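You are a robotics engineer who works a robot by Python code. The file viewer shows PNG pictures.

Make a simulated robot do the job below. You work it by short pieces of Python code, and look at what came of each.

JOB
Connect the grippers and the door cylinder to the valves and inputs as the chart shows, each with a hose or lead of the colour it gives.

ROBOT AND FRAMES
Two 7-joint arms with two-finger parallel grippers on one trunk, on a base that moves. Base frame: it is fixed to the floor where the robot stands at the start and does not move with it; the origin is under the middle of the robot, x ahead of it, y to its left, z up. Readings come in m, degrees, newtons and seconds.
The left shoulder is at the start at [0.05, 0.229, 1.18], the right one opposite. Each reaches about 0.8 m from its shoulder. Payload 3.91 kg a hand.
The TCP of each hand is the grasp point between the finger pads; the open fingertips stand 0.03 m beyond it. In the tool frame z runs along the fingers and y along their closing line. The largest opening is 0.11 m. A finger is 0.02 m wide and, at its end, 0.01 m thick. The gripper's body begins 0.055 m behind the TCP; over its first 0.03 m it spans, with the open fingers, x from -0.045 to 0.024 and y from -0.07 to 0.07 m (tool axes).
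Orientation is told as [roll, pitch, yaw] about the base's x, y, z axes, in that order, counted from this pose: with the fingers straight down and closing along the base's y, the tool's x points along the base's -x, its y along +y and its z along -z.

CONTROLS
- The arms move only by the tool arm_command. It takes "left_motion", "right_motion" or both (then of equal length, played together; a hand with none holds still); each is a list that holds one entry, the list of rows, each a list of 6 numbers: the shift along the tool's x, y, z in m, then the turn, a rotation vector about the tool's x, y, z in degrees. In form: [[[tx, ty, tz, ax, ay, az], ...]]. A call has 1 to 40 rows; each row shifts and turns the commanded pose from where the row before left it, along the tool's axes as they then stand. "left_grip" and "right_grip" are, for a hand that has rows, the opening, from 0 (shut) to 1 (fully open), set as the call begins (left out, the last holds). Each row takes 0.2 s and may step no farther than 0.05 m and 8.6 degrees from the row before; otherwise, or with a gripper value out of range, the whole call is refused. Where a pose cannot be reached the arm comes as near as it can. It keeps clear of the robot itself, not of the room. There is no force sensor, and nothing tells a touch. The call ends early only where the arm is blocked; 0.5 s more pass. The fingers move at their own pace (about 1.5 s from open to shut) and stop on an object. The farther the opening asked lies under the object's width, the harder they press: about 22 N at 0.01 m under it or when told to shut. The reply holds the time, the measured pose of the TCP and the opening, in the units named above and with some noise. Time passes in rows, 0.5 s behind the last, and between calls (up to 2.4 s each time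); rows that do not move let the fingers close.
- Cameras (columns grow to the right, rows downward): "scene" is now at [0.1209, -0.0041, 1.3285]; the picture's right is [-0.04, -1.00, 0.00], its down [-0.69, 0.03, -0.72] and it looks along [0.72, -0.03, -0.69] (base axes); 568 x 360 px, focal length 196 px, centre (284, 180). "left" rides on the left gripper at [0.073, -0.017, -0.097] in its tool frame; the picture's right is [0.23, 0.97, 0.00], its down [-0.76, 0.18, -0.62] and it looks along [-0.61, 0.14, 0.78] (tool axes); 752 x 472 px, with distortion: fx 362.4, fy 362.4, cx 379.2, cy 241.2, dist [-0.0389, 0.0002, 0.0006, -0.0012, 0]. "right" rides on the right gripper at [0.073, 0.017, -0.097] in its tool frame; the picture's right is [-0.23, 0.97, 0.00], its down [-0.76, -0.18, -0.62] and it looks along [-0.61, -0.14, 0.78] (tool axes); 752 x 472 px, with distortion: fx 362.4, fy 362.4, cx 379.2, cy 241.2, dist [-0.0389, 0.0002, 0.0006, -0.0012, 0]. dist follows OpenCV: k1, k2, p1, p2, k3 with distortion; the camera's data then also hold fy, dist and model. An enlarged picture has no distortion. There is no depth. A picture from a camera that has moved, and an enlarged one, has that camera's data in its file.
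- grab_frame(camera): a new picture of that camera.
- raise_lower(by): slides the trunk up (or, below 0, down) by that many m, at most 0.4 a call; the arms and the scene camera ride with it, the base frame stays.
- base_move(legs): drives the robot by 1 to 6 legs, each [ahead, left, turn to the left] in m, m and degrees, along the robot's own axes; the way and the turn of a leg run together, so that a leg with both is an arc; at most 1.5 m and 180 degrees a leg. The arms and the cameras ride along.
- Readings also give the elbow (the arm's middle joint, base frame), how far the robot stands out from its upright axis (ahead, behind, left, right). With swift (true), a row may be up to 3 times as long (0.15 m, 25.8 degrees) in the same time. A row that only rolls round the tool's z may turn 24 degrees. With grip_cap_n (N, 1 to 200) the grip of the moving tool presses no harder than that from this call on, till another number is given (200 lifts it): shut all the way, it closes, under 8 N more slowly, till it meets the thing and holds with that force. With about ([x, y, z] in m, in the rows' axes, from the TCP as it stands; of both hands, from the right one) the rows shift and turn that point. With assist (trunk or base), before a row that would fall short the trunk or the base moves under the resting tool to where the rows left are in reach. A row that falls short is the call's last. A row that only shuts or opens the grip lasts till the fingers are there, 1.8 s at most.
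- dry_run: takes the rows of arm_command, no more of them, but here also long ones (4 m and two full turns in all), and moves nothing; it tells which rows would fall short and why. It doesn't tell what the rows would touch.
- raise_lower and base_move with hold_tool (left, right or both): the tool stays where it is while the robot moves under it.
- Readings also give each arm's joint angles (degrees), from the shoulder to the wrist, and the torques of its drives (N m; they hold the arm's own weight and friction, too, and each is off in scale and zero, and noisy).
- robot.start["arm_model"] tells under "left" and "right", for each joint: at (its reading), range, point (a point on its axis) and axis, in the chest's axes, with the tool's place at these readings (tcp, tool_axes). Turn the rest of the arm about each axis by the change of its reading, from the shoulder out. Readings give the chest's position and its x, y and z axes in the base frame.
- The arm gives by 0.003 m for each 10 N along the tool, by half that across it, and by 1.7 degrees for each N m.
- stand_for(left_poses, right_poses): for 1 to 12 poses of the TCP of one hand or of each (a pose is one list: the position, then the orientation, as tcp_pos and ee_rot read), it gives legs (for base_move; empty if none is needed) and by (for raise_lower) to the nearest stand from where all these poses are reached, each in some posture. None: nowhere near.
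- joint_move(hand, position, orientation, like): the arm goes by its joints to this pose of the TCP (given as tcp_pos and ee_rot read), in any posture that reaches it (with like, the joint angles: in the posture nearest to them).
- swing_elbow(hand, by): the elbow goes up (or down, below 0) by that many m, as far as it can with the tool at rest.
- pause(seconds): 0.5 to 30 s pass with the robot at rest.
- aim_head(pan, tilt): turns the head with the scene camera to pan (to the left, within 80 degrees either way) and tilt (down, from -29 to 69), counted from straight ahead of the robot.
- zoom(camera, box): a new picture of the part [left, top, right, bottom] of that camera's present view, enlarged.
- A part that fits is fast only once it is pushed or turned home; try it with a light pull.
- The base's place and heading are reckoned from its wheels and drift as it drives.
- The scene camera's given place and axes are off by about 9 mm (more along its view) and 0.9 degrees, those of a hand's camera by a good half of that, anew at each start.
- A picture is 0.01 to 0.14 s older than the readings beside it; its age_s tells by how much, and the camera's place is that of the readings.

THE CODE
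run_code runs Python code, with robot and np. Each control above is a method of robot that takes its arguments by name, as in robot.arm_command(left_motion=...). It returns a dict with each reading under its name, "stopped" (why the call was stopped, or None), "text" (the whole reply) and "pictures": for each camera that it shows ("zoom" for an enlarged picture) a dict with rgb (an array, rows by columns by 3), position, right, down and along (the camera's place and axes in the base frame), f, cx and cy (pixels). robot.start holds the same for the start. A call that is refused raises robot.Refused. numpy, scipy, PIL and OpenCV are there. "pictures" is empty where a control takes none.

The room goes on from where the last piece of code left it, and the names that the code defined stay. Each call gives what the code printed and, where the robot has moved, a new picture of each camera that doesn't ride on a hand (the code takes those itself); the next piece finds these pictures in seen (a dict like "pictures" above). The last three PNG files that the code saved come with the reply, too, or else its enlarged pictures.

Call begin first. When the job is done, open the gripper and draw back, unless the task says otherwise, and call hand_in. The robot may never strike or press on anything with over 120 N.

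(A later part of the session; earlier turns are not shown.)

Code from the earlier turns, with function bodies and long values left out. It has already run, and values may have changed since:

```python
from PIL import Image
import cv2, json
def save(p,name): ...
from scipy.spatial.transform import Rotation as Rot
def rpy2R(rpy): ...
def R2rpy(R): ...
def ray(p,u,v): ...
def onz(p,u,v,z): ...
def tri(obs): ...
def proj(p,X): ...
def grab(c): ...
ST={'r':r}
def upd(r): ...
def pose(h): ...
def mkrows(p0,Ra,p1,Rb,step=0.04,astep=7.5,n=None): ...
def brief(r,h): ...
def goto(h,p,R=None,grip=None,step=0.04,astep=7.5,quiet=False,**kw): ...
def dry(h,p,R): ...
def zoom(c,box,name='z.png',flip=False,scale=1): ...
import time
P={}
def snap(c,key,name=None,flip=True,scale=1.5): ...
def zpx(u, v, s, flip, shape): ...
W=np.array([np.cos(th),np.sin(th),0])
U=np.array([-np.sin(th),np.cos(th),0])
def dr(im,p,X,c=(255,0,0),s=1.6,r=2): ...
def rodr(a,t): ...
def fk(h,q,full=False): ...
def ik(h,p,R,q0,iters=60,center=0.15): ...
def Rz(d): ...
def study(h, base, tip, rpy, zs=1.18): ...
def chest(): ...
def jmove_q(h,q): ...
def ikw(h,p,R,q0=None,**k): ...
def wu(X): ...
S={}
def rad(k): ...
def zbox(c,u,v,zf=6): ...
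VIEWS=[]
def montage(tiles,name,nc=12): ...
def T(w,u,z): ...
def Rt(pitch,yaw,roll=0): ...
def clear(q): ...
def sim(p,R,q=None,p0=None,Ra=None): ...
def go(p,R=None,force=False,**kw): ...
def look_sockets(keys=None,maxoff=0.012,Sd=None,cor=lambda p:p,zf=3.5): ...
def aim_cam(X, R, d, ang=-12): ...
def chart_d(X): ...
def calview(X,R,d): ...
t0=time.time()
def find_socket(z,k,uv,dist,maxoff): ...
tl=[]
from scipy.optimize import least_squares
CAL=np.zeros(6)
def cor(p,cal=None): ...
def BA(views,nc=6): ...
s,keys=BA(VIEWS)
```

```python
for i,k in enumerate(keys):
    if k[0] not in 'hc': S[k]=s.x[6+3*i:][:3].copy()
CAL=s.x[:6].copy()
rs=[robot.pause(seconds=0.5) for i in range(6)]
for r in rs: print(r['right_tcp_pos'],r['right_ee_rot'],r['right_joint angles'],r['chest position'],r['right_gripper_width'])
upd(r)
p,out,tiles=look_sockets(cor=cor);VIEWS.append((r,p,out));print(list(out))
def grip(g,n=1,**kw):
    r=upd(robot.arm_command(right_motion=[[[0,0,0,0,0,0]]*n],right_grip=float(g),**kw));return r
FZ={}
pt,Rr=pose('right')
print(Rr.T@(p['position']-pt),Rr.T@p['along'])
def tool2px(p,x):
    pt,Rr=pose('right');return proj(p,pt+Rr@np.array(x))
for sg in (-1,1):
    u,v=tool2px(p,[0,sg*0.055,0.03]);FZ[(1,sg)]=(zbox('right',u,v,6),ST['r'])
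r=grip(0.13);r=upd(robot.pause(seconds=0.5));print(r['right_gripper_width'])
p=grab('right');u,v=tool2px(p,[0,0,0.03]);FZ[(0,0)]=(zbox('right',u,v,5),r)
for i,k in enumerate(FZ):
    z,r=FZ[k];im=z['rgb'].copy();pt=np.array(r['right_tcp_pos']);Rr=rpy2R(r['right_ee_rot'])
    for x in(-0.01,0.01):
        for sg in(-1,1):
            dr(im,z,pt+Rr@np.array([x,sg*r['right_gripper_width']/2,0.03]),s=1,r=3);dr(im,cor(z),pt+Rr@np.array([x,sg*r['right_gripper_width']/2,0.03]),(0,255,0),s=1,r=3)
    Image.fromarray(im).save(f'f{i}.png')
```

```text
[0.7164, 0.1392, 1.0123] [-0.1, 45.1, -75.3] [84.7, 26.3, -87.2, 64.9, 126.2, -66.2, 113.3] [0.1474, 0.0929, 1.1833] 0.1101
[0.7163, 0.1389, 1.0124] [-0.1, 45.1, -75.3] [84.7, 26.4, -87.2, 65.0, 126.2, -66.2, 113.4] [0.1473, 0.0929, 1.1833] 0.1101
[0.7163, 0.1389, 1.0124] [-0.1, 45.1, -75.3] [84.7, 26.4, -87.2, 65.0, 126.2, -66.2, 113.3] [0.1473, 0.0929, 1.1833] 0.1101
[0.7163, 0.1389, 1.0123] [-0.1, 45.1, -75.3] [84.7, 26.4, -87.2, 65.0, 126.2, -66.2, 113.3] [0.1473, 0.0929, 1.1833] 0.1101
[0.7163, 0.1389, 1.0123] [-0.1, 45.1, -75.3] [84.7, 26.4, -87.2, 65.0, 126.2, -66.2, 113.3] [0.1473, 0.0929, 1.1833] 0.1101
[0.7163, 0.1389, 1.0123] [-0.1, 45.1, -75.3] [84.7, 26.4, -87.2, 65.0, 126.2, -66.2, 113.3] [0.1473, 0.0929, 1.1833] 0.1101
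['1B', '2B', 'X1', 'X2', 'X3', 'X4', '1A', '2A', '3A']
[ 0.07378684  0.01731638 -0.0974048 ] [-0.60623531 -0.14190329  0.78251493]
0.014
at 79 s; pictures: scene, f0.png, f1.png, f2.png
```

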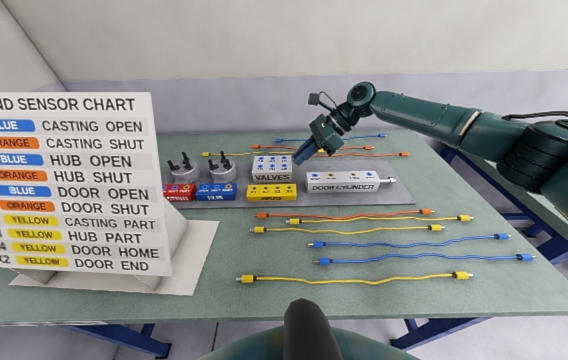

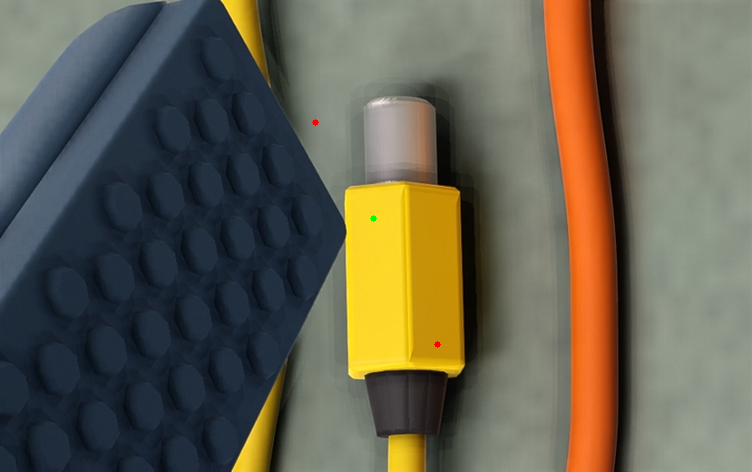

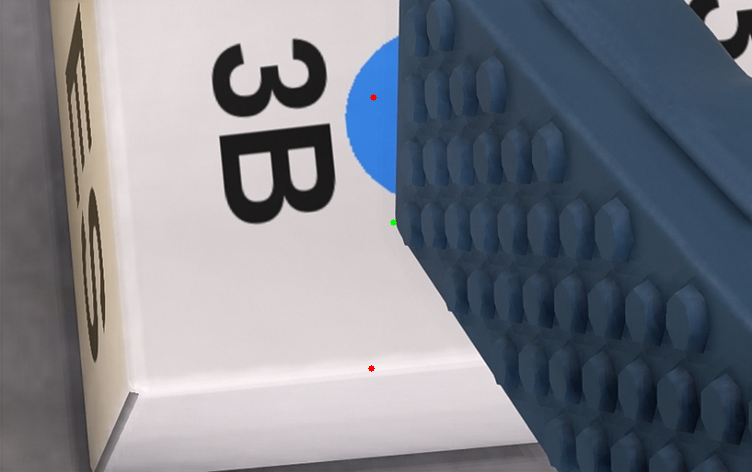

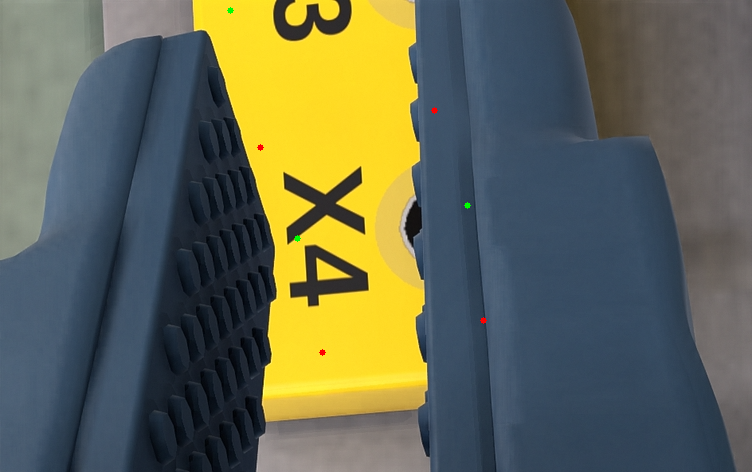

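```python
grip(1)
s,keys=BA(VIEWS)
def setS(s,keys,nc=6):
    global CAL
    CAL=s.x[:nc].copy()
    for i,k in enumerate(keys): S[k]=s.x[nc+3*i:][:3].copy()
setS(s,keys)
S['hO']=T(0.7365,0.3065,0.895);S['hS']=T(0.736,0.2715,0.895);S['hP']=T(0.7355,0.2365,0.895);S['cP']=T(0.738,0.365,0.895);S['cS']=T(0.739,0.40,0.895);S['cO']=T(0.740,0.435,0.895)
def calview(X,R,d,keys=None,mo=0.009):
    try: go(aim_cam(X,R,d),R)
    except Exception as e: print(e);return
    r=upd(robot.pause(seconds=0.8))
    p,out,tiles=look_sockets(keys,maxoff=mo,cor=cor);VIEWS.append((r,p,out));tl.extend(tiles);print(list(out))
tl=[]
for X,R,d in [(S['X3'],Rt(30,-60),0.24),(S['X2'],Rt(0,-20),0.24),(S['2B'],Rt(-35,0),0.24),(S['2B'],Rt(-35,90),0.24),(S['hP'],Rt(-35,90),0.26),(S['hP'],Rt(-5,80),0.26)]: calview(X,R,d)
montage(tl,'m.png',16)
```

```text
0 1B:1.4,-0.6 2B:1.3,-0.6 3B:1.2,-0.4 X1:0.9,-0.9 X2:0.9,-0.8 X3:0.8,-0.7 X4:0.7,-0.5 dO:0.9,0.1 dH:0.8,0.0 hO:0.0,0.4 hS:0.3,-0.3
1 1B:0.0,0.1 2B:-0.2,0.1 3B:-0.1,0.2 X1:-0.2,0.1 X2:-0.3,0.1 X3:-0.4,0.1 X4:-0.4,0.2 dO:0.0,0.4 dH:-0.0,0.1 1A:0.7,0.0 dE:-0.1,-0.2 2A:0.3,0.1 3A:0.1,0.2
2 1B:-0.4,0.3 2B:-0.4,0.1 3B:-0.4,-0.2 X1:-0.1,0.4 X2:-0.1,0.1 X3:-0.1,-0.0 X4:-0.2,-0.2 dO:-0.5,-0.6 dH:-0.4,-1.3 1A:-0.2,0.3 2A:-0.3,0.0 3A:-0.5,-0.3 hS:-1.4,0.8 hP:-0.7,0.1 cP:-0.5,-0.0
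3 hO:0.3,-0.2 hS:0.1,-2.1 hP:0.9,-0.0 cP:0.5,0.1
4 X3:0.3,0.1 X4:0.2,-0.0
5 2B:-0.1,0.0 3B:0.1,0.1 X3:-0.3,0.4 X4:-0.0,0.4 dH:0.2,0.5 dE:0.1,0.3 dS:0.0,-0.0 2A:-0.1,0.0
6 dO:-0.1,-0.4 dH:-0.1,-0.3 dE:-0.0,-0.1 dS:0.0,0.0
7 1B:-0.0,0.5 2B:-0.1,-0.1 X1:0.1,0.5 X2:0.1,0.2 X3:-0.0,-0.1 X4:0.1,-0.2 1A:-0.2,0.4 2A:-0.4,-0.1 3A:-0.2,-0.5
[1.40011983 9.27905229 8.31194081] [ 0.1001447   0.1460255  -0.29353489] [] 0.4737653542970449 2.0836722439162045
at [0.7516 0.0487 1.0099] [ -0.1  30.1 -59.5] w 0.1101 q [ 89  -4 -90  21 120 -93  83] chart 0.21 armz 1.05 err 0.0020  
['1B', '3B', 'X1', 'X2', 'X3', 'X4', '1A']
at [0.7028 0.1325 1.0151] [ -0.1  -0.4 -20. ] w 0.1101 q [  98  -11 -102   45  104  -86   73] chart 0.05 armz 1.07 err 0.0025  
['1B', '2B', '3B', 'X1', 'X2', 'X3', 'X4', 'dO', 'hP']
at [0.7203 0.1058 1.0007] [  0.3 -34.8  -0.4] w 0.1101 q [ 107    0 -116   82   74  -62   89] chart 0.08 armz 1.04 err 0.0024  
['1B', '2B', '3B', 'X4', 'dO', 'dH', '1A', '2A', '3A']
at [0.7992 0.0059 1.0013] [ -0.2 -34.9  90.8] w 0.1101 q [ 87   8 -87  32 119 -76 -73] chart 0.27 armz 1.04 err 0.0032  
['1B', '2B', '3B', 'X3', '1A', '2A', '3A']
at [0.7262 0.1322 0.9879] [ -0.  -34.7  89.8] w 0.1101 q [ 87   7 -93  58 115 -60 -48] chart 0.13 armz 1.03 err 0.0034  
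['1B', '2B', 'X1', '1A', 'hO', 'hS', 'hP', 'cP']
unsafe {'q': array([ 95., -23., -94.,  10., 100., -89., -41.]), 'err': np.float64(0.1075), 'margin': 0, 'chart': np.float64(0.065), 'armz': np.float64(1.045)}
at 93 s; pictures: scene, m.png
```

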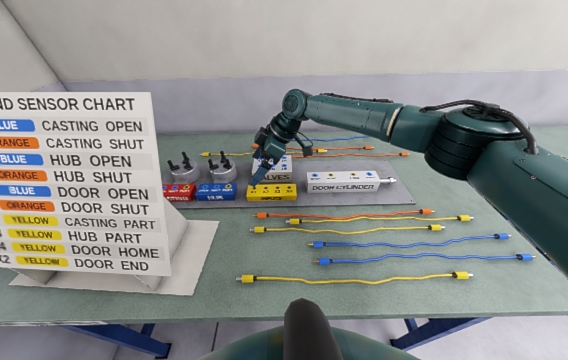

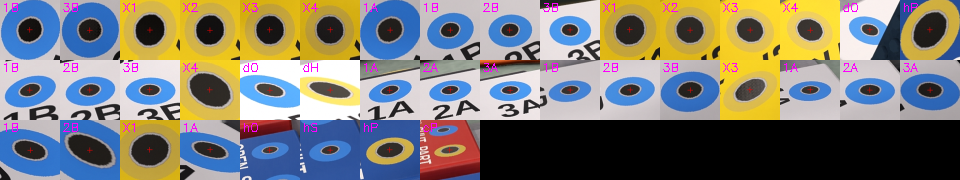

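```python
def jac(r):
    o=np.array(r['chest position']);C=np.array(r['chest axes']).T
    P_,RR,pts,axs=fk('right',r['right_joint angles'],True)
    return pts@C.T+o,axs@C.T
JJ=[jac(v[0]) for v in VIEWS]
def delta(J,dq):
    pts,axs=J;w=(axs*dq[:,None]).sum(0);t=-(np.cross(axs,pts)*dq[:,None]).sum(0)
    return rodr(w/(np.linalg.norm(w)+1e-15),np.linalg.norm(w)),t,w
def apply_dq(p,J,dq):
    pts,axs=J;Rw,t,w=delta(J,dq);q=dict(p)
    q['position']=p['position']+np.cross(w,p['position'])+t
    for a in('right','down','along'):q[a]=Rw@p[a]
    return q
def BA2(views,mode,verbose=False):
    keys=[k for k in S if sum(k in v[2] for v in views)>=2]
    idx=[(i,k) for i,v in enumerate(views) for k in v[2] if k in keys];nc=7+7+4
    JJ=[jac(v[0]) for v in views]
    pri=np.r_[[0.01]*3,[0.02]*3,0.01 if 'f' in mode else 1e-7,[0.01 if 'q' in mode else 1e-7]*7,[0.001 if 't' in mode else 1e-8]*4]
    def res(x):
        o=[]
        for i,k in idx:
            z,uv,_=views[i][2][k];dq=x[7:14].copy();dq[:4]+=x[14:18]*np.array(views[i][0]['right_joint torques'][:4])
            X=x[nc+3*keys.index(k):][:3];zc=apply_dq(cor(z,x[:7]),JJ[i],dq);o+=list((proj(zc,X)-uv)*((X-zc['position'])@zc['along'])/z['f']*1000)
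        return np.r_[o,0.3*x[:nc]/pri]
    s=least_squares(res,np.r_[np.zeros(nc),np.concatenate([S[k] for k in keys])],loss='soft_l1',f_scale=0.5,x_scale=np.r_[np.minimum(pri,0.001),[0.001]*(3*len(keys))],max_nfev=25)
    if verbose:
      for i in range(len(views)): print(i,' '.join(f"{k}:{s.fun[2*j]:.1f},{s.fun[2*j+1]:.1f}" for j,(ii,k) in enumerate(idx) if ii==i))
    f=s.fun[:-nc];print(mode,(s.x[:3]*1000).round(1),np.degrees(s.x[3:6]).round(2),s.x[6].round(4),np.degrees(s.x[7:14]).round(2),np.degrees(s.x[14:18]).round(3),'rms %.2f max %.2f'%(np.std(f),np.abs(f).max()))
    return s,keys
t0=time.time()
sa,keys=BA2(VIEWS,'',True);sb,_=BA2(VIEWS,'q');sc,_=BA2(VIEWS,'qft',True)
for i,k in enumerate(keys): print(k,wu(sa.x[18+3*i:][:3]),wu(sc.x[18+3*i:][:3]))
print(time.time()-t0)
```

```text
0 1B:2.0,-1.1 2B:2.1,-1.0 3B:1.8,-1.1 X1:1.5,-1.4 X2:1.4,-1.4 X3:1.6,-1.3 X4:1.5,-1.3 dO:1.6,-0.5 dH:1.6,-0.5 hO:0.1,-0.6 hS:0.4,-1.1
1 1B:0.6,0.2 2B:0.6,0.2 3B:0.3,0.2 X1:0.3,-0.0 X2:0.1,-0.1 X3:0.1,-0.0 X4:-0.1,0.0 dO:0.3,0.3 dH:0.2,0.4 1A:0.5,0.3 dE:0.0,-0.0 2A:0.8,0.2 3A:0.6,0.2
2 1B:-0.3,0.4 2B:-0.2,0.4 3B:-0.2,0.3 X1:-0.3,0.3 X2:-0.2,0.1 X3:0.0,0.3 X4:0.1,0.3 dO:-0.4,0.0 dH:-0.2,0.1 1A:-0.4,0.5 2A:-0.0,0.4 3A:-0.2,0.3 hS:-1.1,1.0 hP:0.1,0.3 cP:-0.2,0.5
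3 hO:-0.4,-0.3 hS:-0.1,-0.8 hP:1.1,-0.2 cP:1.0,-0.2
4 X3:-0.6,-0.3 X4:-0.5,-0.2
5 2B:-0.3,0.4 3B:-0.3,0.3 X3:-0.1,0.3 X4:0.1,0.3 dH:-0.1,0.8 dE:-0.1,0.4 dS:-0.1,0.3 2A:-0.2,0.1
6 dO:-0.2,-0.0 dH:-0.2,-0.2 dE:-0.2,-0.4 dS:-0.1,-0.4
7 1B:-0.0,0.4 2B:0.0,0.1 X1:-0.1,0.6 X2:-0.0,0.7 X3:-0.2,0.3 X4:-0.1,0.1 1A:-0.3,0.4 2A:-0.3,-0.0 3A:-0.2,-0.1
8 1B:0.5,-0.5 3B:0.5,-0.9 X1:0.5,-0.2 X2:0.5,-0.3 X3:0.4,-0.7 X4:0.5,-0.8 1A:0.2,-0.6
9 1B:-0.7,0.5 2B:-0.4,0.4 3B:-0.6,0.4 X1:-0.8,0.9 X2:-0.8,0.7 X3:-0.8,0.6 X4:-0.8,0.6 dO:0.1,0.6 hP:0.1,0.4
10 1B:-0.5,-0.0 2B:-0.4,-0.1 3B:-0.6,-0.2 X4:-0.7,-0.2 dO:-0.3,-0.4 dH:-0.5,-0.3 1A:-0.6,-0.0 2A:-0.3,-0.2 3A:-0.4,-0.2
11 1B:-0.1,-0.2 2B:0.0,-0.2 3B:0.3,-0.3 X3:0.6,-0.1 1A:-0.1,-0.1 2A:0.1,-0.1 3A:-0.0,-0.3
12 1B:0.3,-0.3 2B:0.7,-0.1 X1:0.1,-0.2 1A:0.4,-0.4 hO:-0.2,0.5 hS:0.0,0.0 hP:-0.2,-0.2 cP:-0.2,-0.2
 [2.  5.7 8.2] [-0.45  0.13 -0.11] -0.0 [ 0.  0.  0. -0. -0.  0. -0.] [-0. -0.  0.  0.] rms 0.57 max 2.10
q [2.4 5.4 7.9] [-0.57 -0.17  0.25] -0.0 [ 0.3  -0.38 -0.08 -0.38  0.05  0.09 -0.65] [-0. -0.  0.  0.] rms 0.50 max 1.39
0 1B:0.6,-0.5 2B:0.7,-0.4 3B:0.5,-0.4 X1:0.5,-0.7 X2:0.4,-0.8 X3:0.5,-0.6 X4:0.4,-0.5 dO:0.8,-0.1 dH:0.6,-0.0 hO:0.1,-0.3 hS:0.4,-0.6
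1 1B:0.6,0.6 2B:0.7,0.6 3B:0.4,0.6 X1:0.8,0.1 X2:0.5,0.0 X3:0.4,0.1 X4:0.2,0.3 dO:0.7,0.3 dH:0.4,0.4 1A:0.5,0.9 dE:0.2,-0.1 2A:0.6,0.8 3A:0.4,0.7
2 1B:-0.3,0.0 2B:-0.2,0.1 3B:-0.2,0.0 X1:-0.3,0.1 X2:-0.2,-0.0 X3:-0.0,0.1 X4:-0.0,0.2 dO:-0.1,-0.1 dH:-0.2,0.0 1A:-0.4,0.1 2A:-0.1,0.1 3A:-0.1,-0.0 hS:-0.8,0.5 hP:-0.0,0.1 cP:-0.3,0.3
3 hO:-0.5,-0.1 hS:-0.2,-0.4 hP:0.5,-0.0 cP:0.4,0.1
4 X3:-1.0,-0.9 X4:-0.8,-0.5
5 2B:-0.2,-0.1 3B:-0.2,-0.1 X3:0.0,0.0 X4:0.3,0.1 dH:0.2,0.4 dE:0.1,0.2 dS:-0.0,0.0 2A:-0.2,-0.2
6 dO:-0.3,0.1 dH:-0.5,0.0 dE:-0.6,0.0 dS:-0.0,-0.0
7 1B:-0.0,0.3 2B:0.1,0.0 X1:-0.0,0.5 X2:-0.0,0.5 X3:0.0,0.2 X4:0.1,0.0 1A:-0.2,0.3 2A:-0.2,-0.0 3A:-0.2,-0.1
8 1B:0.4,-0.3 3B:0.4,-0.4 X1:0.4,-0.3 X2:0.3,-0.3 X3:0.3,-0.4 X4:0.2,-0.4 1A:0.1,-0.2
9 1B:-1.5,0.7 2B:-1.2,0.6 3B:-1.4,0.6 X1:-1.2,0.8 X2:-1.3,0.7 X3:-1.3,0.7 X4:-1.3,0.9 dO:-0.4,0.7 hP:0.0,0.2
10 1B:-0.2,-0.5 2B:-0.2,-0.6 3B:-0.4,-0.7 X4:-0.6,-0.9 dO:-0.1,-1.2 dH:-0.5,-1.0 1A:-0.4,-0.2 2A:-0.3,-0.4 3A:-0.4,-0.5
11 1B:-0.0,0.2 2B:-0.1,0.2 3B:0.0,0.1 X3:0.6,0.1 1A:-0.1,0.2 2A:-0.0,0.3 3A:-0.1,0.1
12 1B:0.3,-0.3 2B:0.3,-0.2 X1:0.2,-0.2 1A:0.3,-0.3 hO:0.0,0.1 hS:0.2,-0.1 hP:-0.1,-0.1 cP:0.0,-0.4
qft [2.9 5.9 8.9] [-0.5  -0.25  0.16] -0.0038 [ 0.71 -0.19  0.01 -0.07  0.2   0.25 -0.69] [-0.051 -0.042 -0.016  0.076] rms 0.46 max 1.48
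1B [0.8096 0.1389 0.9133] [0.809  0.1412 0.9133]
2B [0.8088 0.0991 0.9132] [0.8084 0.1014 0.9131]
3B [0.8077 0.0589 0.9133] [0.8076 0.0612 0.9131]
X1 [0.7268 0.1544 0.8914] [0.7262 0.1567 0.8912]
X2 [0.7259 0.1183 0.8913] [0.7255 0.1206 0.8911]
X3 [0.725  0.0825 0.8916] [0.7249 0.0847 0.8912]
X4 [0.7243 0.0466 0.8916] [0.7243 0.0487 0.8915]
dO [ 0.7536 -0.0351  0.9126] [ 0.7538 -0.0328  0.9122]
dH [ 0.7524 -0.085   0.9128] [ 0.7526 -0.0828  0.9126]
1A [0.8536 0.138  0.9134] [0.8528 0.1403 0.9135]
dE [ 0.7509 -0.1552  0.9122] [ 0.7514 -0.1531  0.9119]
dS [ 0.75   -0.2055  0.9117] [ 0.7513 -0.204   0.91  ]
2A [0.8527 0.0983 0.9132] [0.8521 0.1006 0.9133]
3A [0.852  0.0583 0.9132] [0.8514 0.0606 0.9133]
hO [0.7346 0.3027 0.9   ] [0.7338 0.3074 0.8988]
hS [0.7338 0.2678 0.8991] [0.7331 0.272  0.8982]
hP [0.7337 0.2357 0.8966] [0.733  0.2384 0.8964]
cP [0.736  0.365  0.8974] [0.735  0.3688 0.8971]
139.4308295249939
at 93 s; pictures: none, as the robot has not moved
```

```python
CAL=sa.x[:6].copy()
for i,k in enumerate(keys): S[k]=sa.x[18+3*i:][:3].copy()
S['hO']=T(0.7350,0.3035,0.897);S['hS']=T(0.7343,0.2695,0.897);S['hP']=T(0.7336,0.2356,0.897);S['cP']=T(0.736,0.365,0.897);S['cS']=T(0.7367,0.399,0.897);S['cO']=T(0.7374,0.433,0.897)
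s2=seen['scene']
for uv in [(319,244),(324,261),(263,215),(294,221),(260,229),(247,278)]: print(wu(onz(s2,*uv,0.87)))
go(T(0.62,0.0,1.02),Rt(0,0))
go(T(0.55,-0.03,0.98),Rt(55,-90),grip=0.35)
upd(robot.pause(seconds=0.5))
snap('right','h1',flip=False,scale=1)
```

```text
[ 0.5496 -0.035   0.87  ]
[ 0.5042 -0.0401  0.87  ]
[0.6472 0.1158 0.87  ]
[0.6235 0.0255 0.87  ]
[0.5989 0.1214 0.87  ]
[0.4688 0.1421 0.87  ]
at [0.6211 0.0006 1.0213] [0.2 0.  0.1] w 0.1101 q [ 116   18 -119   94  115  -70   64] chart 0.17 armz 1.08 err 0.0018  
at [ 0.5504 -0.031   0.9812] [ -0.2  54.6 -90. ] w 0.0385 q [  96   56 -116  116  138  -31  111] chart 0.24 armz 0.99 err 0.0016
at 100 s; pictures: scene, h1.png
```

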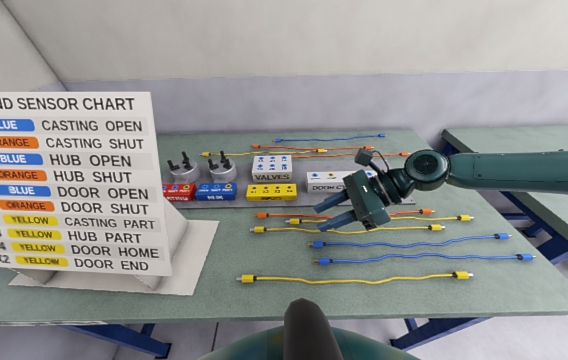

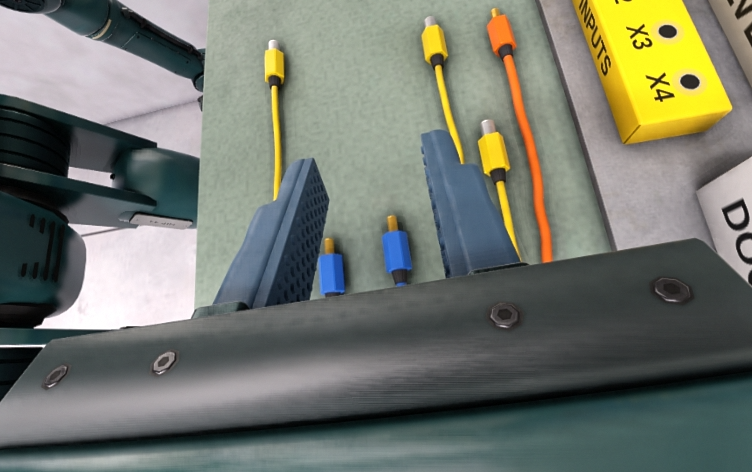

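```python
def zoom_at(X,zf=6,c='right'):
    p=grab(c);pc=cor(p) if c=='right' else p;u,v=proj(pc,X);z=zbox(c,u,v,zf);return cor(z) if c=='right' else z
h1=cor(P['h1']);Xb=onz(h1,397,250,0.872);Xy=onz(h1,493,152,0.872);print(wu(Xb),wu(Xy))
PV=[]
for pos,R in [((0.55,-0.07,0.96),Rt(55,-90)),((0.59,-0.11,0.96),Rt(55,-90)),((0.55,-0.02,0.96),Rt(25,-90))]:
    go(T(*pos),R,grip=1);upd(robot.pause(seconds=0.8));PV.append((zoom_at(Xb),zoom_at(Xy)))
montage([cv2.resize(z['rgb'][:,150:600],None,fx=0.8,fy=0.8,interpolation=cv2.INTER_AREA) for j in(0,1) for z in [v[j] for v in PV]],'m.png',3)
```

```text
[ 0.5459 -0.0148  0.872 ] [0.6149 0.0373 0.872 ]
at [ 0.5503 -0.0685  0.9597] [  0.7  55.4 -89.7] w 0.11 q [  91   62 -114  114  140  -35  103] chart 0.28 armz 0.97 err 0.0016  
at [ 0.5909 -0.1091  0.9595] [ -0.1  55.3 -89.7] w 0.11 q [  88   62 -109  102  145  -46   95] chart 0.32 armz 0.97 err 0.0014  
at [ 0.5499 -0.0233  0.9594] [ -0.3  24.8 -90.3] w 0.11 q [ 115   36 -131  117  113  -37  150] chart 0.22 armz 1.01 err 0.0034
at 106 s; pictures: scene, m.png
```

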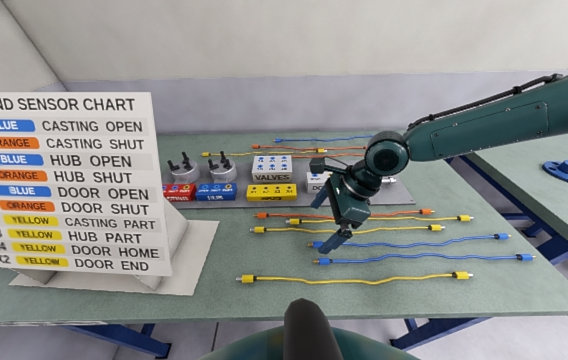

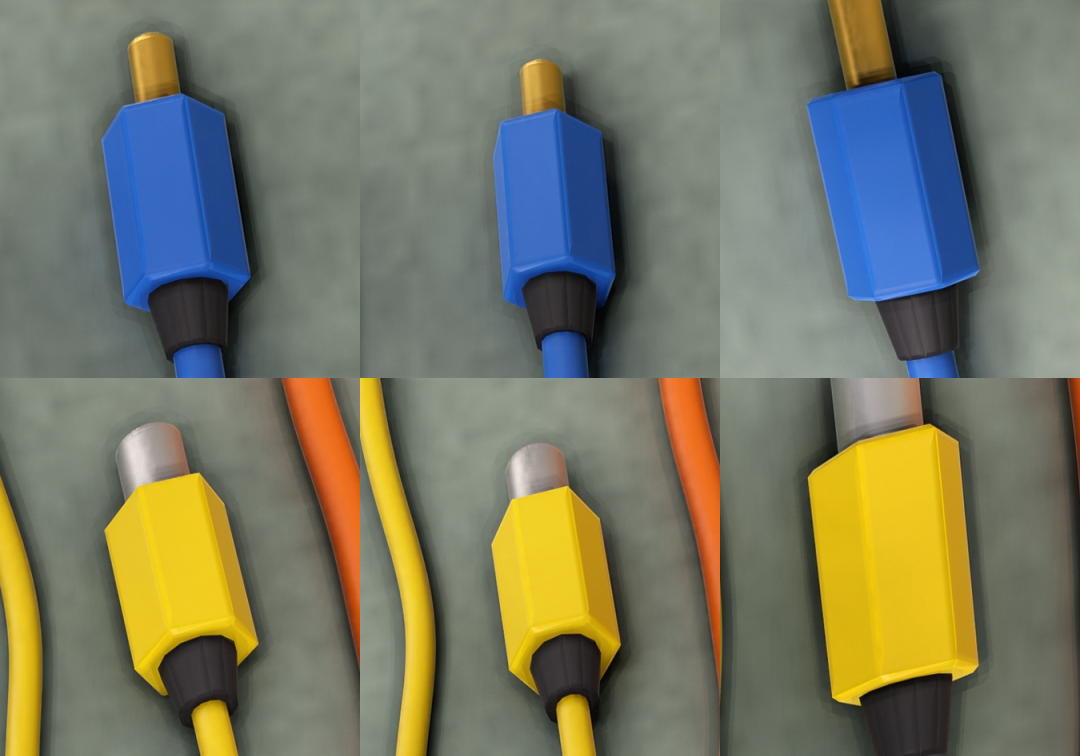

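```python
from scipy.spatial import ConvexHull
def projN(p,X):
    d=np.asarray(X)-p['position'];z=d@p['along']
    return np.c_[p['cx']+p['f']*(d@p['right'])/z,p['cy']+p['f']*(d@p['down'])/z]
def cscore(im,col):
    f=cv2.GaussianBlur(im.astype(np.float32),(0,0),0.8);R_,G,B=f[...,0],f[...,1],f[...,2];mx=f.max(2)+8
    if col=='blue': return ((B-R_)/mx>0.52)&(B>G)&(B>85)
    if col=='orange': return ((R_-B)/mx>0.55)&(G<0.62*R_)&(R_>90)
    if col=='yellow': return ((R_-B)/mx>0.5)&(G>0.66*R_)&(R_>95)
    if col=='gold': return ((R_-B)/mx>0.28)&(G>0.62*R_)&(R_>G+4)&(R_>60)
def blob(z,col,uv,op=5):
    m=cscore(z['rgb'],col).astype(np.uint8);m=cv2.morphologyEx(m,cv2.MORPH_OPEN,np.ones((3,3),np.uint8))
    m2=cv2.morphologyEx(m,cv2.MORPH_OPEN,cv2.getStructuringElement(cv2.MORPH_ELLIPSE,(op,op)))
    n,lab,st,ce=cv2.connectedComponentsWithStats(m2)
    dt=cv2.distanceTransform(m2,cv2.DIST_L2,3);best=None
    for i in range(1,n):
        th_=dt[lab==i].max();sc=th_/(1+np.linalg.norm(ce[i]-uv)/250)
        if best is None or sc>best[0]: best=(sc,i)
    if best is None: return None
    cs,_=cv2.findContours((lab==best[1]).astype(np.uint8),cv2.RETR_EXTERNAL,cv2.CHAIN_APPROX_NONE);c=max(cs,key=len)[:,0,:].astype(float)
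    H,W_=m.shape;return c[(c[:,0]>1)&(c[:,0]<W_-2)&(c[:,1]>1)&(c[:,1]<H-2)][::3]
def hexpts(o,R,AF,L,ch=0.0004):
    a=np.radians(np.arange(6)*60);out=[]
    for s_,r_ in((0,AF/np.sqrt(3)-ch),(-ch,AF/np.sqrt(3)),(-L+ch,AF/np.sqrt(3)),(-L,AF/np.sqrt(3)-ch)):
        out.append(np.c_[np.full(6,s_),r_*np.cos(a),r_*np.sin(a)])
    return np.vstack(out)@R.T+o
def cylpts(o,R,r_,s0,s1,r1=None):
    a=np.linspace(0,2*np.pi,24,endpoint=False);r1=r1 or r_
    return np.vstack([np.c_[np.full(24,s_),rr*np.cos(a),rr*np.sin(a)] for s_,rr in((s0,r_),(s1,r1))])@R.T+o
def hulldist(pts,c):
    e=ConvexHull(pts).equations;return (c@e[:,:2].T+e[:,2]).max(1)
def plugR(yaw,pitch=0,roll=0): return Rot.from_euler('ZYX',[yaw,pitch,roll],degrees=True).as_matrix()
def drawhull(im,pts,c=(255,0,0),s=1):
    h=pts[ConvexHull(pts).vertices];cv2.polylines(im,[(((h+0.5)*s-0.5)*16).round().astype(np.int32)],True,c,1,cv2.LINE_AA,4)
def asym(d,k=1.0):  # inside points count little
    return np.where(d>0,d,-k*np.sqrt(np.log1p((d/k)**2/1.0))*1.0) if False else np.where(d>0,d,k*np.tanh(d/k))
tiles=[]
for j,(col,X0) in enumerate([('blue',Xb),('yellow',Xy)]):
    zs=[v[j] for v in PV];cs=[blob(z,col,proj(z,X0)) for z in zs]
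    def res(x,k):
        Pn=hexpts(x[:3],plugR(x[3]),x[4],x[5])
        return np.concatenate([asym(hulldist(projN(z,Pn),c)+0.5,k) for z,c in zip(zs,cs)])
    x=np.r_[X0+U*0.013,100,0.015,0.027]
    for k in(50,8,3): x=least_squares(res,x,args=(k,),x_scale=[1e-3]*3+[3,1e-3,1e-3]).x
    print(col,wu(x[:3]),x[3:],np.median(np.abs(res(x,3))))
    for z,c in zip(zs,cs):
        im=z['rgb'].copy();drawhull(im,projN(z,hexpts(x[:3],plugR(x[3]),x[4],x[5])));drawhull(im,projN(z,cylpts(x[:3],plugR(x[3]),0.003 if j==0 else 0.005,0,0.014)),(0,255,0))
        tiles.append(cv2.resize(im[:,150:600],None,fx=0.8,fy=0.8,interpolation=cv2.INTER_AREA))
montage(tiles,'m.png',3)
```

```text
blue [0.5438 0.     0.862 ] [100.52878389   0.01411417   0.02727544] 1.1831403673750458
yellow [0.6171 0.0533 0.8633] [98.80120527  0.01434744  0.02642662] 1.292187769083439
at 106 s; pictures: m.png
```

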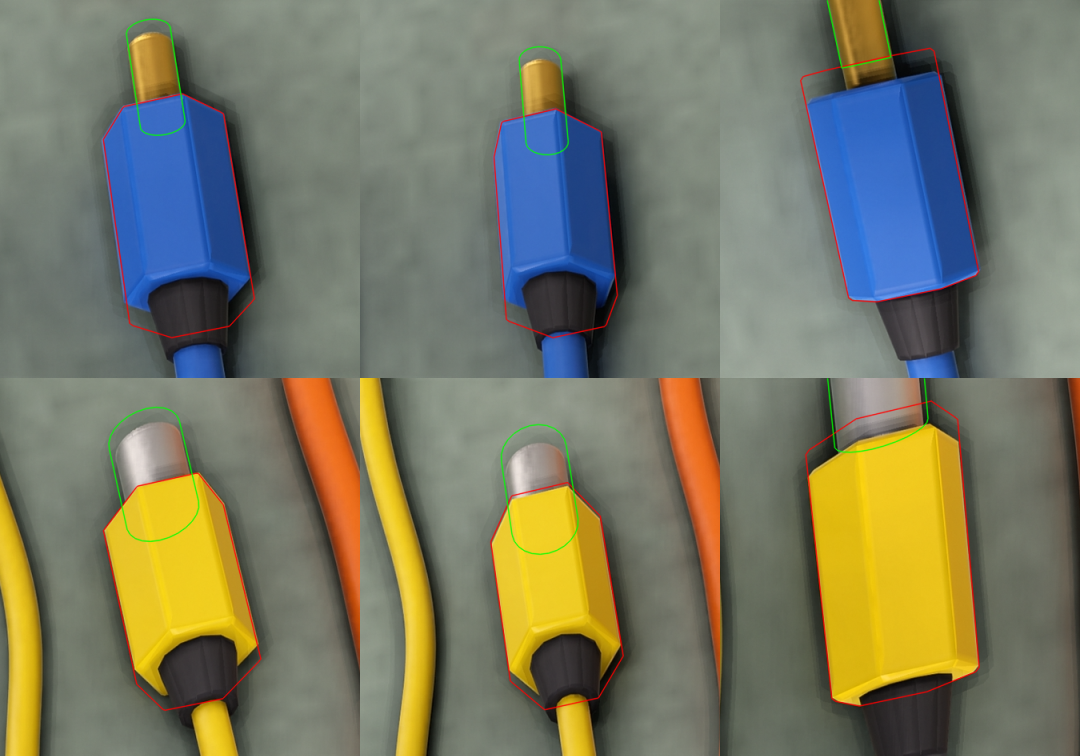

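```python
def convex_part(c,tol=2.0): return c[hulldist(c,c)>-tol]
tiles=[]
for j,(col,X0) in enumerate([('blue',Xb),('yellow',Xy)]):
    zs=[v[j] for v in PV];cs=[convex_part(blob(z,col,proj(z,X0))) for z in zs]
    def res(x):
        Pn=hexpts(x[:3],plugR(x[3]),x[4],x[5])
        return np.concatenate([hulldist(projN(z,Pn),c)+0.5 for z,c in zip(zs,cs)])
    x=np.r_[X0+U*0.013,100,0.014,0.024]
    for k in(10,2): x=least_squares(res,x,loss='soft_l1',f_scale=k,x_scale=[1e-3]*3+[3,1e-3,1e-3]).x
    print(col,wu(x[:3]),x[3:],np.median(np.abs(res(x))))
    for z,c in zip(zs,cs):
        def r1(y): return hulldist(projN(z,hexpts(y[:3],plugR(y[3]),0.014,y[4])),c)+0.5
        y=least_squares(r1,np.r_[x[:4],0.024],loss='cauchy',f_scale=2,x_scale=[1e-3]*3+[3,1e-3]).x;print('   single',wu(y[:3]),y[3:],np.median(np.abs(r1(y))))
        im=z['rgb'].copy();drawhull(im,projN(z,hexpts(y[:3],plugR(y[3]),0.014,y[4])));drawhull(im,projN(z,cylpts(y[:3],plugR(y[3]),0.003 if j==0 else 0.0045,0,0.012)),(0,255,0))
        tiles.append(cv2.resize(im[:,150:600],None,fx=0.8,fy=0.8,interpolation=cv2.INTER_AREA))
montage(tiles,'m.png',3)
```

```text
blue [ 0.5444 -0.0026  0.8657] [100.34908427   0.01384693   0.02420366] 2.892256897753356
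   single [ 0.5438 -0.0009  0.8637] [100.31019925   0.02414834] 0.3150583517020493
   single [ 0.5442 -0.0008  0.8631] [100.1853308    0.02399411] 0.3146296570478171
   single [ 0.544  -0.0027  0.8629] [100.5543625    0.02447461] 0.28608550538622524
yellow [0.6166 0.0508 0.8654] [98.93164411  0.01422152  0.02406977] 1.6913788487989052
   single [0.6157 0.0486 0.8693] [98.8073103   0.02346195] 0.2846179034733325
   single [0.6169 0.0491 0.867 ] [98.76137604  0.02355166] 0.28211370087893783
   single [0.6158 0.0499 0.8682] [99.04824055  0.02371849] 0.270981828884743
at 106 s; pictures: m.png
```

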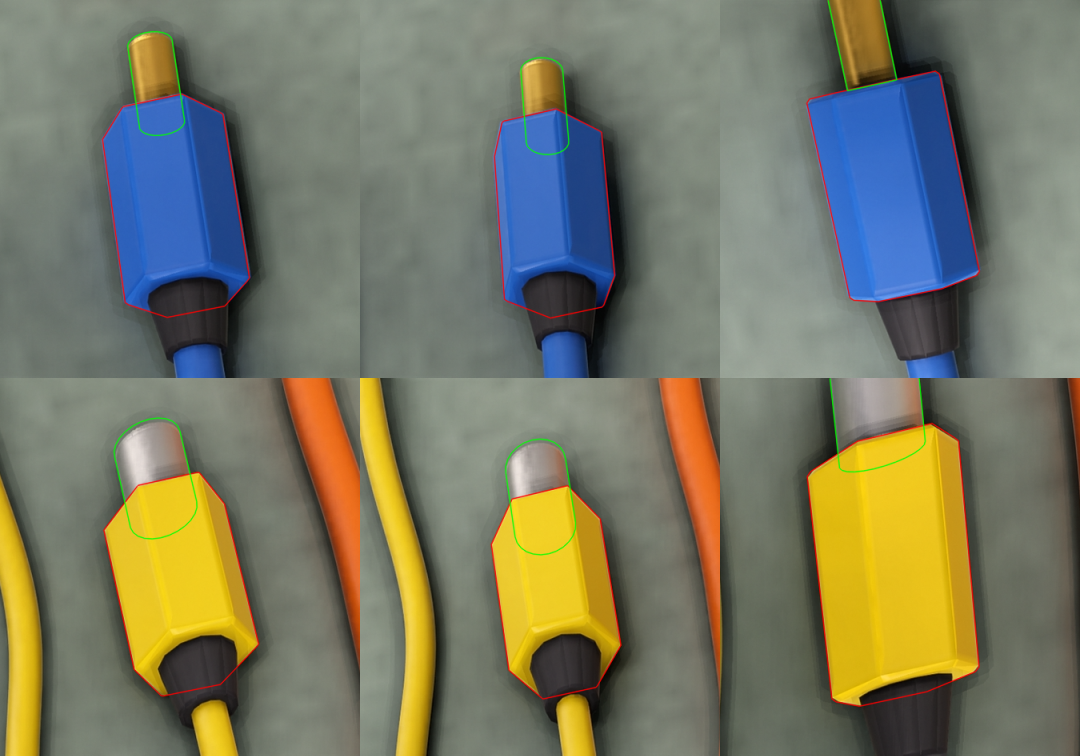

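```python
ZT=0.8585
def goto(h,p,R=None,grip=None,step=0.04,astep=7.5,quiet=False,settle=3,**kw):
    p0,Ra=pose(h)
    if R is None: R=Ra
    R=np.array(R,float)
    if R.shape==(3,): R=rpy2R(R)
    rows=mkrows(p0,Ra,np.array(p,float),R,step,astep)+[[0.]*6]*settle
    while rows:
        a={h+'_motion':[rows[:40]]}; rows=rows[40:]
        if grip is not None: a[h+'_grip']=float(grip)
        r=upd(robot.arm_command(**a,**kw))
        if r['stopped'] or 'out of reach' in r['text']: break
    if not quiet or r['stopped']: brief(r,h)
    return r
EOFF={'blue':0.5,'yellow':0.5,'orange':0.5}
def fit_lying(z,col,o0,yaw0,zfix=ZT+0.007,free=False):
    a=plugR(yaw0)[:,0];c=convex_part(blob(z,col,proj(z,o0-0.012*a)))
    def mk(y): return np.r_[y[0],y[1],y[3] if free else zfix],plugR(y[2])
    def r1(y): return hulldist(projN(z,hexpts(*mk(y),0.014,0.024)),c)+EOFF[col]
    m=onz(z,*c.mean(0),zfix)+0.012*a;y=np.r_[m[:2],yaw0,zfix]
    for l,k in(('soft_l1',8),('cauchy',2)): y=least_squares(r1,y,loss=l,f_scale=k,x_scale=[1e-3,1e-3,3,1e-3]).x
    o,R=mk(y);return o,y[2],float(np.median(np.abs(r1(y))))
def overlay(z,o,R,col):
    im=z['rgb'].copy();drawhull(im,projN(z,hexpts(o,R,0.014,0.024)));drawhull(im,projN(z,cylpts(o,R,0.0045 if col=='yellow' else 0.003,0,0.012)),(0,255,0));return im
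ALPHA=55
def pick_pose(o,yaw,h=0.001,s=-0.0145,al=None):
    al=al or ALPHA
    R=rpy2R([0,al,yaw-180]);a=plugR(yaw)[:,0]
    C1=np.r_[(o+s*a)[:2],o[2]-0.007+h];return C1-R@np.array([-0.01,0,0.03]),R
o=T(0.544,-0.002,ZT+0.007);yaw=100.3
p,R=pick_pose(o,yaw,h=0.04);go(p,R,grip=0.30)
z=zoom_at(o-0.008*U,5);o,yaw,e=fit_lying(z,'blue',o,yaw);print(wu(o),yaw,e,wu(fit_lying(z,'blue',o,yaw,free=True)[0]))
p,R=pick_pose(o,yaw,h=0.008);go(p,R,step=0.015);go(p,R)
z=zoom_at(o-0.008*U,4);o,yaw,e=fit_lying(z,'blue',o,yaw);print(wu(o),yaw,e,wu(fit_lying(z,'blue',o,yaw,free=True)[0]))
Image.fromarray(overlay(z,o,plugR(yaw),'blue')).save('z.png')
zoom('scene',[270,190,390,266],'z2.png')
```

```text
at [ 0.544  -0.0366  0.9227] [  0.2  55.  -89.8] w 0.0332 q [  82   56 -110  113  133  -30  106] chart 0.25 armz 0.93 err 0.0017  
[ 0.5434 -0.0022  0.8655] 100.42642955458405 0.7572707837430244 [ 0.5432 -0.0018  0.8644]
at [ 0.5428 -0.0334  0.8938] [  0.2  55.  -89.8] w 0.0332 q [  77   55 -109  110  133  -28  103] chart 0.24 armz 0.90 err 0.0030  
at [ 0.5431 -0.0343  0.891 ] [  0.2  55.  -89.8] w 0.0332 q [  77   55 -109  110  133  -28  102] chart 0.24 armz 0.90 err 0.0016  
[ 0.5441 -0.0026  0.8655] 100.35281809481978 1.208998123916217 [ 0.5438 -0.0016  0.8638]
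at 110 s; pictures: scene, z.png, z2.png
```

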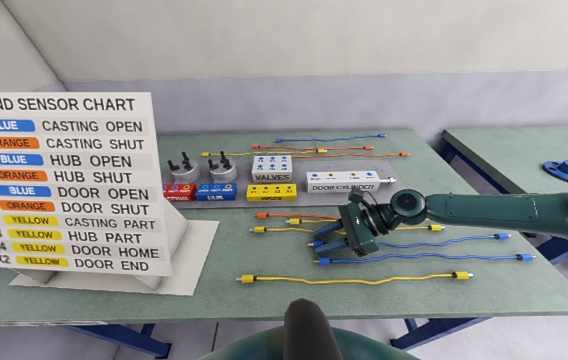

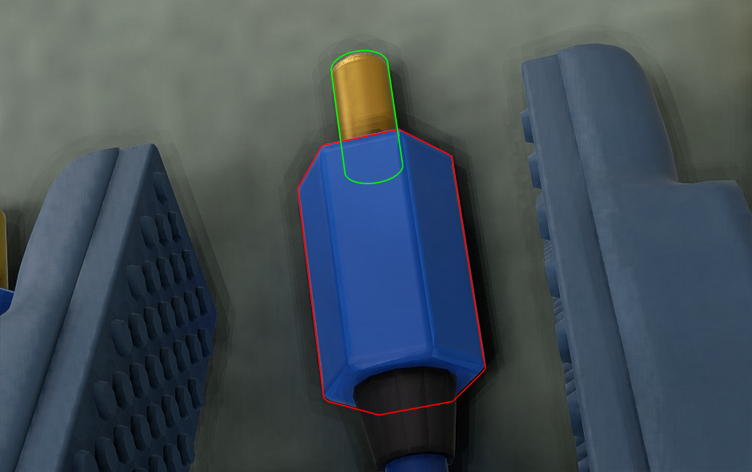

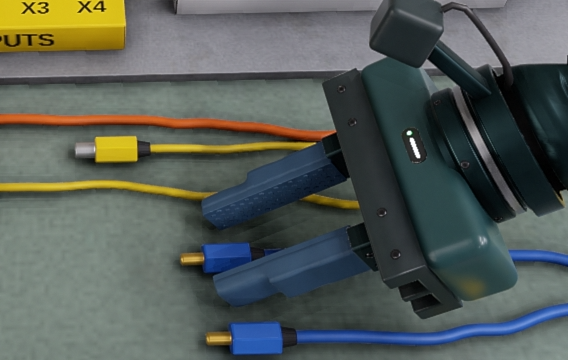

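```python
def nudge(d,rv=(0,0,0),n=1,settle=3,**kw):
    R=pose('right')[1];row=[float(x) for x in np.r_[R.T@np.array(d,float),R.T@np.array(rv,float)]/n]
    return upd(robot.arm_command(right_motion=[[row]*n+[[0.]*6]*settle],**kw))
def c1h(): 
    p,R=pose('right');return (p+R@np.array([-0.01,0,0.03]))
print(wu(p),wu(pose('right')[0]));r=upd(robot.pause(seconds=1.5));print(wu(pose('right')[0]),r['right_joint torques'])
for i in range(5):
    r=nudge([0,0,-0.0015]);z=zoom_at(o-0.008*U,4);oo,yy,e=fit_lying(z,'blue',o,yaw)
    print(wu(pose('right')[0]),'C1 h %.4f'%(c1h()[2]-ZT),r['right_joint torques'],wu(oo),wu(fit_lying(z,'blue',o,yaw,free=True)[0]),r['chest position'])
Image.fromarray(overlay(z,oo,plugR(yy),'blue')).save('z.png')
```

```text
[ 0.5434 -0.0356  0.8919] [ 0.5431 -0.0343  0.891 ]
[ 0.5432 -0.0344  0.8911] [10.09, 0.75, 5.28, 1.99, 0.43, 0.09, -0.03]
[ 0.5439 -0.0348  0.89  ] C1 h 0.0061 [10.24, 0.63, 5.28, 1.94, 0.41, 0.09, -0.02] [ 0.5437 -0.0037  0.8655] [ 0.5435 -0.0029  0.8641] [0.148, 0.0928, 1.1819]
[ 0.5431 -0.0347  0.8868] C1 h 0.0029 [10.08, 0.73, 5.13, 2.0, 0.4, 0.06, -0.02] [ 0.5443 -0.0026  0.8655] [ 0.544  -0.0015  0.8637] [0.148, 0.0928, 1.1819]
[ 0.5428 -0.0362  0.8849] C1 h 0.0010 [10.1, 1.24, 5.14, 1.89, 0.41, 0.07, -0.04] [ 0.5448 -0.0023  0.8655] [ 0.5446 -0.0016  0.8642] [0.148, 0.0928, 1.1819]
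[ 0.5424 -0.0351  0.8855] C1 h 0.0016 [8.94, 1.17, 4.59, 1.53, 0.24, 0.01, -0.08] [ 0.5434 -0.0014  0.8655] [ 0.5431 -0.0005  0.864 ] [0.1479, 0.0928, 1.1819]
[ 0.5422 -0.0353  0.8854] C1 h 0.0016 [7.73, 0.58, 2.88, 1.14, -0.11, -0.26, -0.1] [ 0.5441 -0.0015  0.8655] [ 0.544  -0.001   0.8647] [0.1477, 0.0927, 1.1816]
at 116 s; pictures: scene, z.png
```

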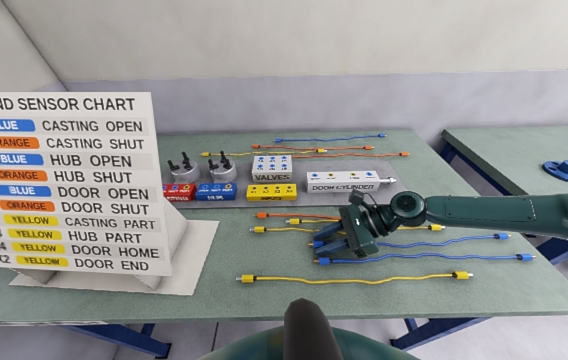

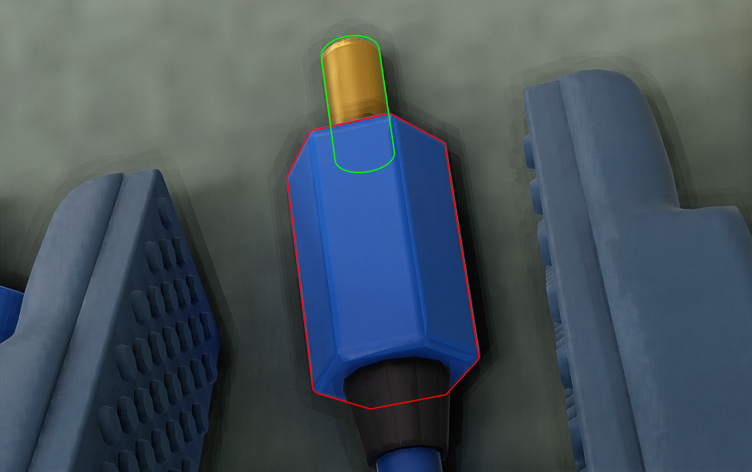

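```python
ZT=0.860
nudge([0,0,0.02])
CMD={'p':pose('right')[0],'R':pose('right')[1]}
LOG=[]
def send(rows,grip=None,**kw):
    # rows: list of 6-vectors; tracks the commanded pose
    rows=[[float(x) for x in r_] for r_ in rows];ok=True
    while rows:
        ch=rows[:40];rows=rows[40:];a={'right_motion':[ch]}
        if grip is not None:a['right_grip']=float(grip)
        r=upd(robot.arm_command(**a,**kw))
        for r_ in ch:
            CMD['p']=CMD['p']+CMD['R']@np.array(r_[:3]);CMD['R']=CMD['R']@Rot.from_rotvec(np.radians(r_[3:])).as_matrix()
        if r['stopped'] or 'out of reach' in r['text']:
            print('!!',r['stopped'],[l for l in r['text'].split('\n') if 'reach' in l or 'block' in l]);CMD['p'],CMD['R']=pose('right');ok=False;break
    r['ok']=ok;return r
def moveto(p,R=None,step=0.04,astep=7.5,settle=2,**kw):
    R=CMD['R'] if R is None else R
    return send(mkrows(CMD['p'],CMD['R'],np.array(p,float),R,step,astep)+[[0]*6]*settle,**kw)
def dev():
    p,R=pose('right');return p-CMD['p'],Rot.from_matrix(R@CMD['R'].T).as_rotvec()
# nominal camera axes in the tool frame, averaged over the views
Ms=[rpy2R(v[0]['right_ee_rot']).T@np.c_[v[1]['right'],v[1]['down'],v[1]['along']] for v in VIEWS]
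CAMR0=Rot.from_matrix(np.array([Rot.from_matrix(m).as_matrix() for m in Ms])).mean().as_matrix()
CAMP0=np.mean([rpy2R(v[0]['right_ee_rot']).T@(v[1]['position']-v[0]['right_tcp_pos']) for v in VIEWS],0)
print(CAMP0,CAMR0.T.round(4),np.std([rpy2R(v[0]['right_ee_rot']).T@(v[1]['position']-v[0]['right_tcp_pos']) for v in VIEWS],0))
def atcmd(z,p=None,R=None):
    p=CMD['p'] if p is None else p;R=CMD['R'] if R is None else R
    q=dict(z);q['position']=p+R@CAMP0;q['right'],q['down'],q['along']=(R@CAMR0).T;return q
for d in [(0,0,0),(0.003,0,0),(0.003,0,0),(-0.003,0,0),(0,0.003,0),(0,-0.003,0),(0,0,0.003),(0,0,-0.003),(-0.003,0,0),(0.001,0,0),(-0.001,0,0)]:
    r=moveto(CMD['p']+T(*d));pc=cor(atcmd(P['h1']));zr=zbox('right',*proj(pc,o-0.008*U),4)
    a_=fit_lying(cor(zr),'blue',o,yaw,ZT+0.007);b_=fit_lying(cor(atcmd(zr)),'blue',o,yaw,ZT+0.007)
    oc,Cc=chest();pf,Rf=fk('right',r['right_joint angles'])
    print(d,'dev',(dev()[0]*1000).round(1),np.degrees(dev()[1]).round(2),'fk',((Cc@pf+oc-CMD['p'])*1000).round(1),'plug(meas)',wu(a_[0])[:2],'plug(cmd)',wu(b_[0])[:2],round(b_[1],2))
Image.fromarray(np.zeros((8,8,3),np.uint8)).save('n.png')
```

```text
[ 0.07260321  0.01740127 -0.09658292] [[-0.2273  0.9738  0.0008]
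 [-0.7619 -0.1773 -0.623 ]
 [-0.6065 -0.1422  0.7822]] [0.00063546 0.00086465 0.00084422]
(0, 0, 0) dev [ 0.   0.1 -0.1] [-0.  -0.   0.1] fk [ 1.  -0.  -0.6] plug(meas) [ 0.5446 -0.0029] plug(cmd) [ 0.5442 -0.004 ] 100.21
(0.003, 0, 0) dev [-0.2 -1.1 -0.1] [-0.  -0.   0.1] fk [ 0.2  0.1 -0.6] plug(meas) [ 0.544  -0.0036] plug(cmd) [ 0.5442 -0.004 ] 100.03
(0.003, 0, 0) dev [-0.5 -1.1  0.8] [-0.  -0.   0.1] fk [-0.1 -0.2 -0.4] plug(meas) [ 0.5438 -0.0044] plug(cmd) [ 0.545  -0.0041] 99.98
(-0.003, 0, 0) dev [ 0.5 -0.6  1.1] [-0.  -0.   0.1] fk [ 1.  -0.6 -0.2] plug(meas) [ 0.5437 -0.0014] plug(cmd) [ 0.5436 -0.0033] 99.44
(0, 0.003, 0) dev [1.  0.2 0.6] [0. 0. 0.] fk [ 1.3 -0.6 -0.2] plug(meas) [ 0.5451 -0.0036] plug(cmd) [ 0.5436 -0.0032] 99.35
(0, -0.003, 0) dev [-0.4 -0.5  1.4] [-0.  -0.   0.1] fk [-0.5 -0.6 -0.4] plug(meas) [ 0.544  -0.0033] plug(cmd) [ 0.5451 -0.004 ] 100.19
(0, 0, 0.003) dev [-0.3  0.1  1.5] [-0.  -0.   0.1] fk [ 0.3  0.2 -0.2] plug(meas) [ 0.5456 -0.0039] plug(cmd) [ 0.5444 -0.0046] 100.24
(0, 0, -0.003) dev [-0.1  1.6  1.2] [-0.  -0.   0.1] fk [ 0.5 -0.1 -0.1] plug(meas) [ 0.5436 -0.0032] plug(cmd) [ 0.5446 -0.0047] 100.34
(-0.003, 0, 0) dev [-1.3  0.3  1.5] [-0.  -0.   0.1] fk [-0.2  0.3  0.1] plug(meas) [ 0.5453 -0.0035] plug(cmd) [ 0.545  -0.0049] 100.51
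(0.001, 0, 0) dev [-1.1  0.2  0.6] [-0.  -0.   0.1] fk [-0.6  0.6  0.5] plug(meas) [ 0.5442 -0.0027] plug(cmd) [ 0.545  -0.0049] 100.53
(-0.001, 0, 0) dev [-0.2  0.4  0.5] [-0.  -0.   0.1] fk [ 0.   0.4 -0.3] plug(meas) [ 0.5443 -0.0028] plug(cmd) [ 0.5441 -0.0049] 99.29
at 124 s; pictures: scene, n.png
```

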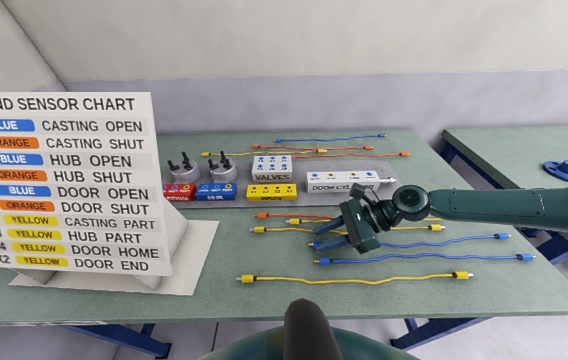

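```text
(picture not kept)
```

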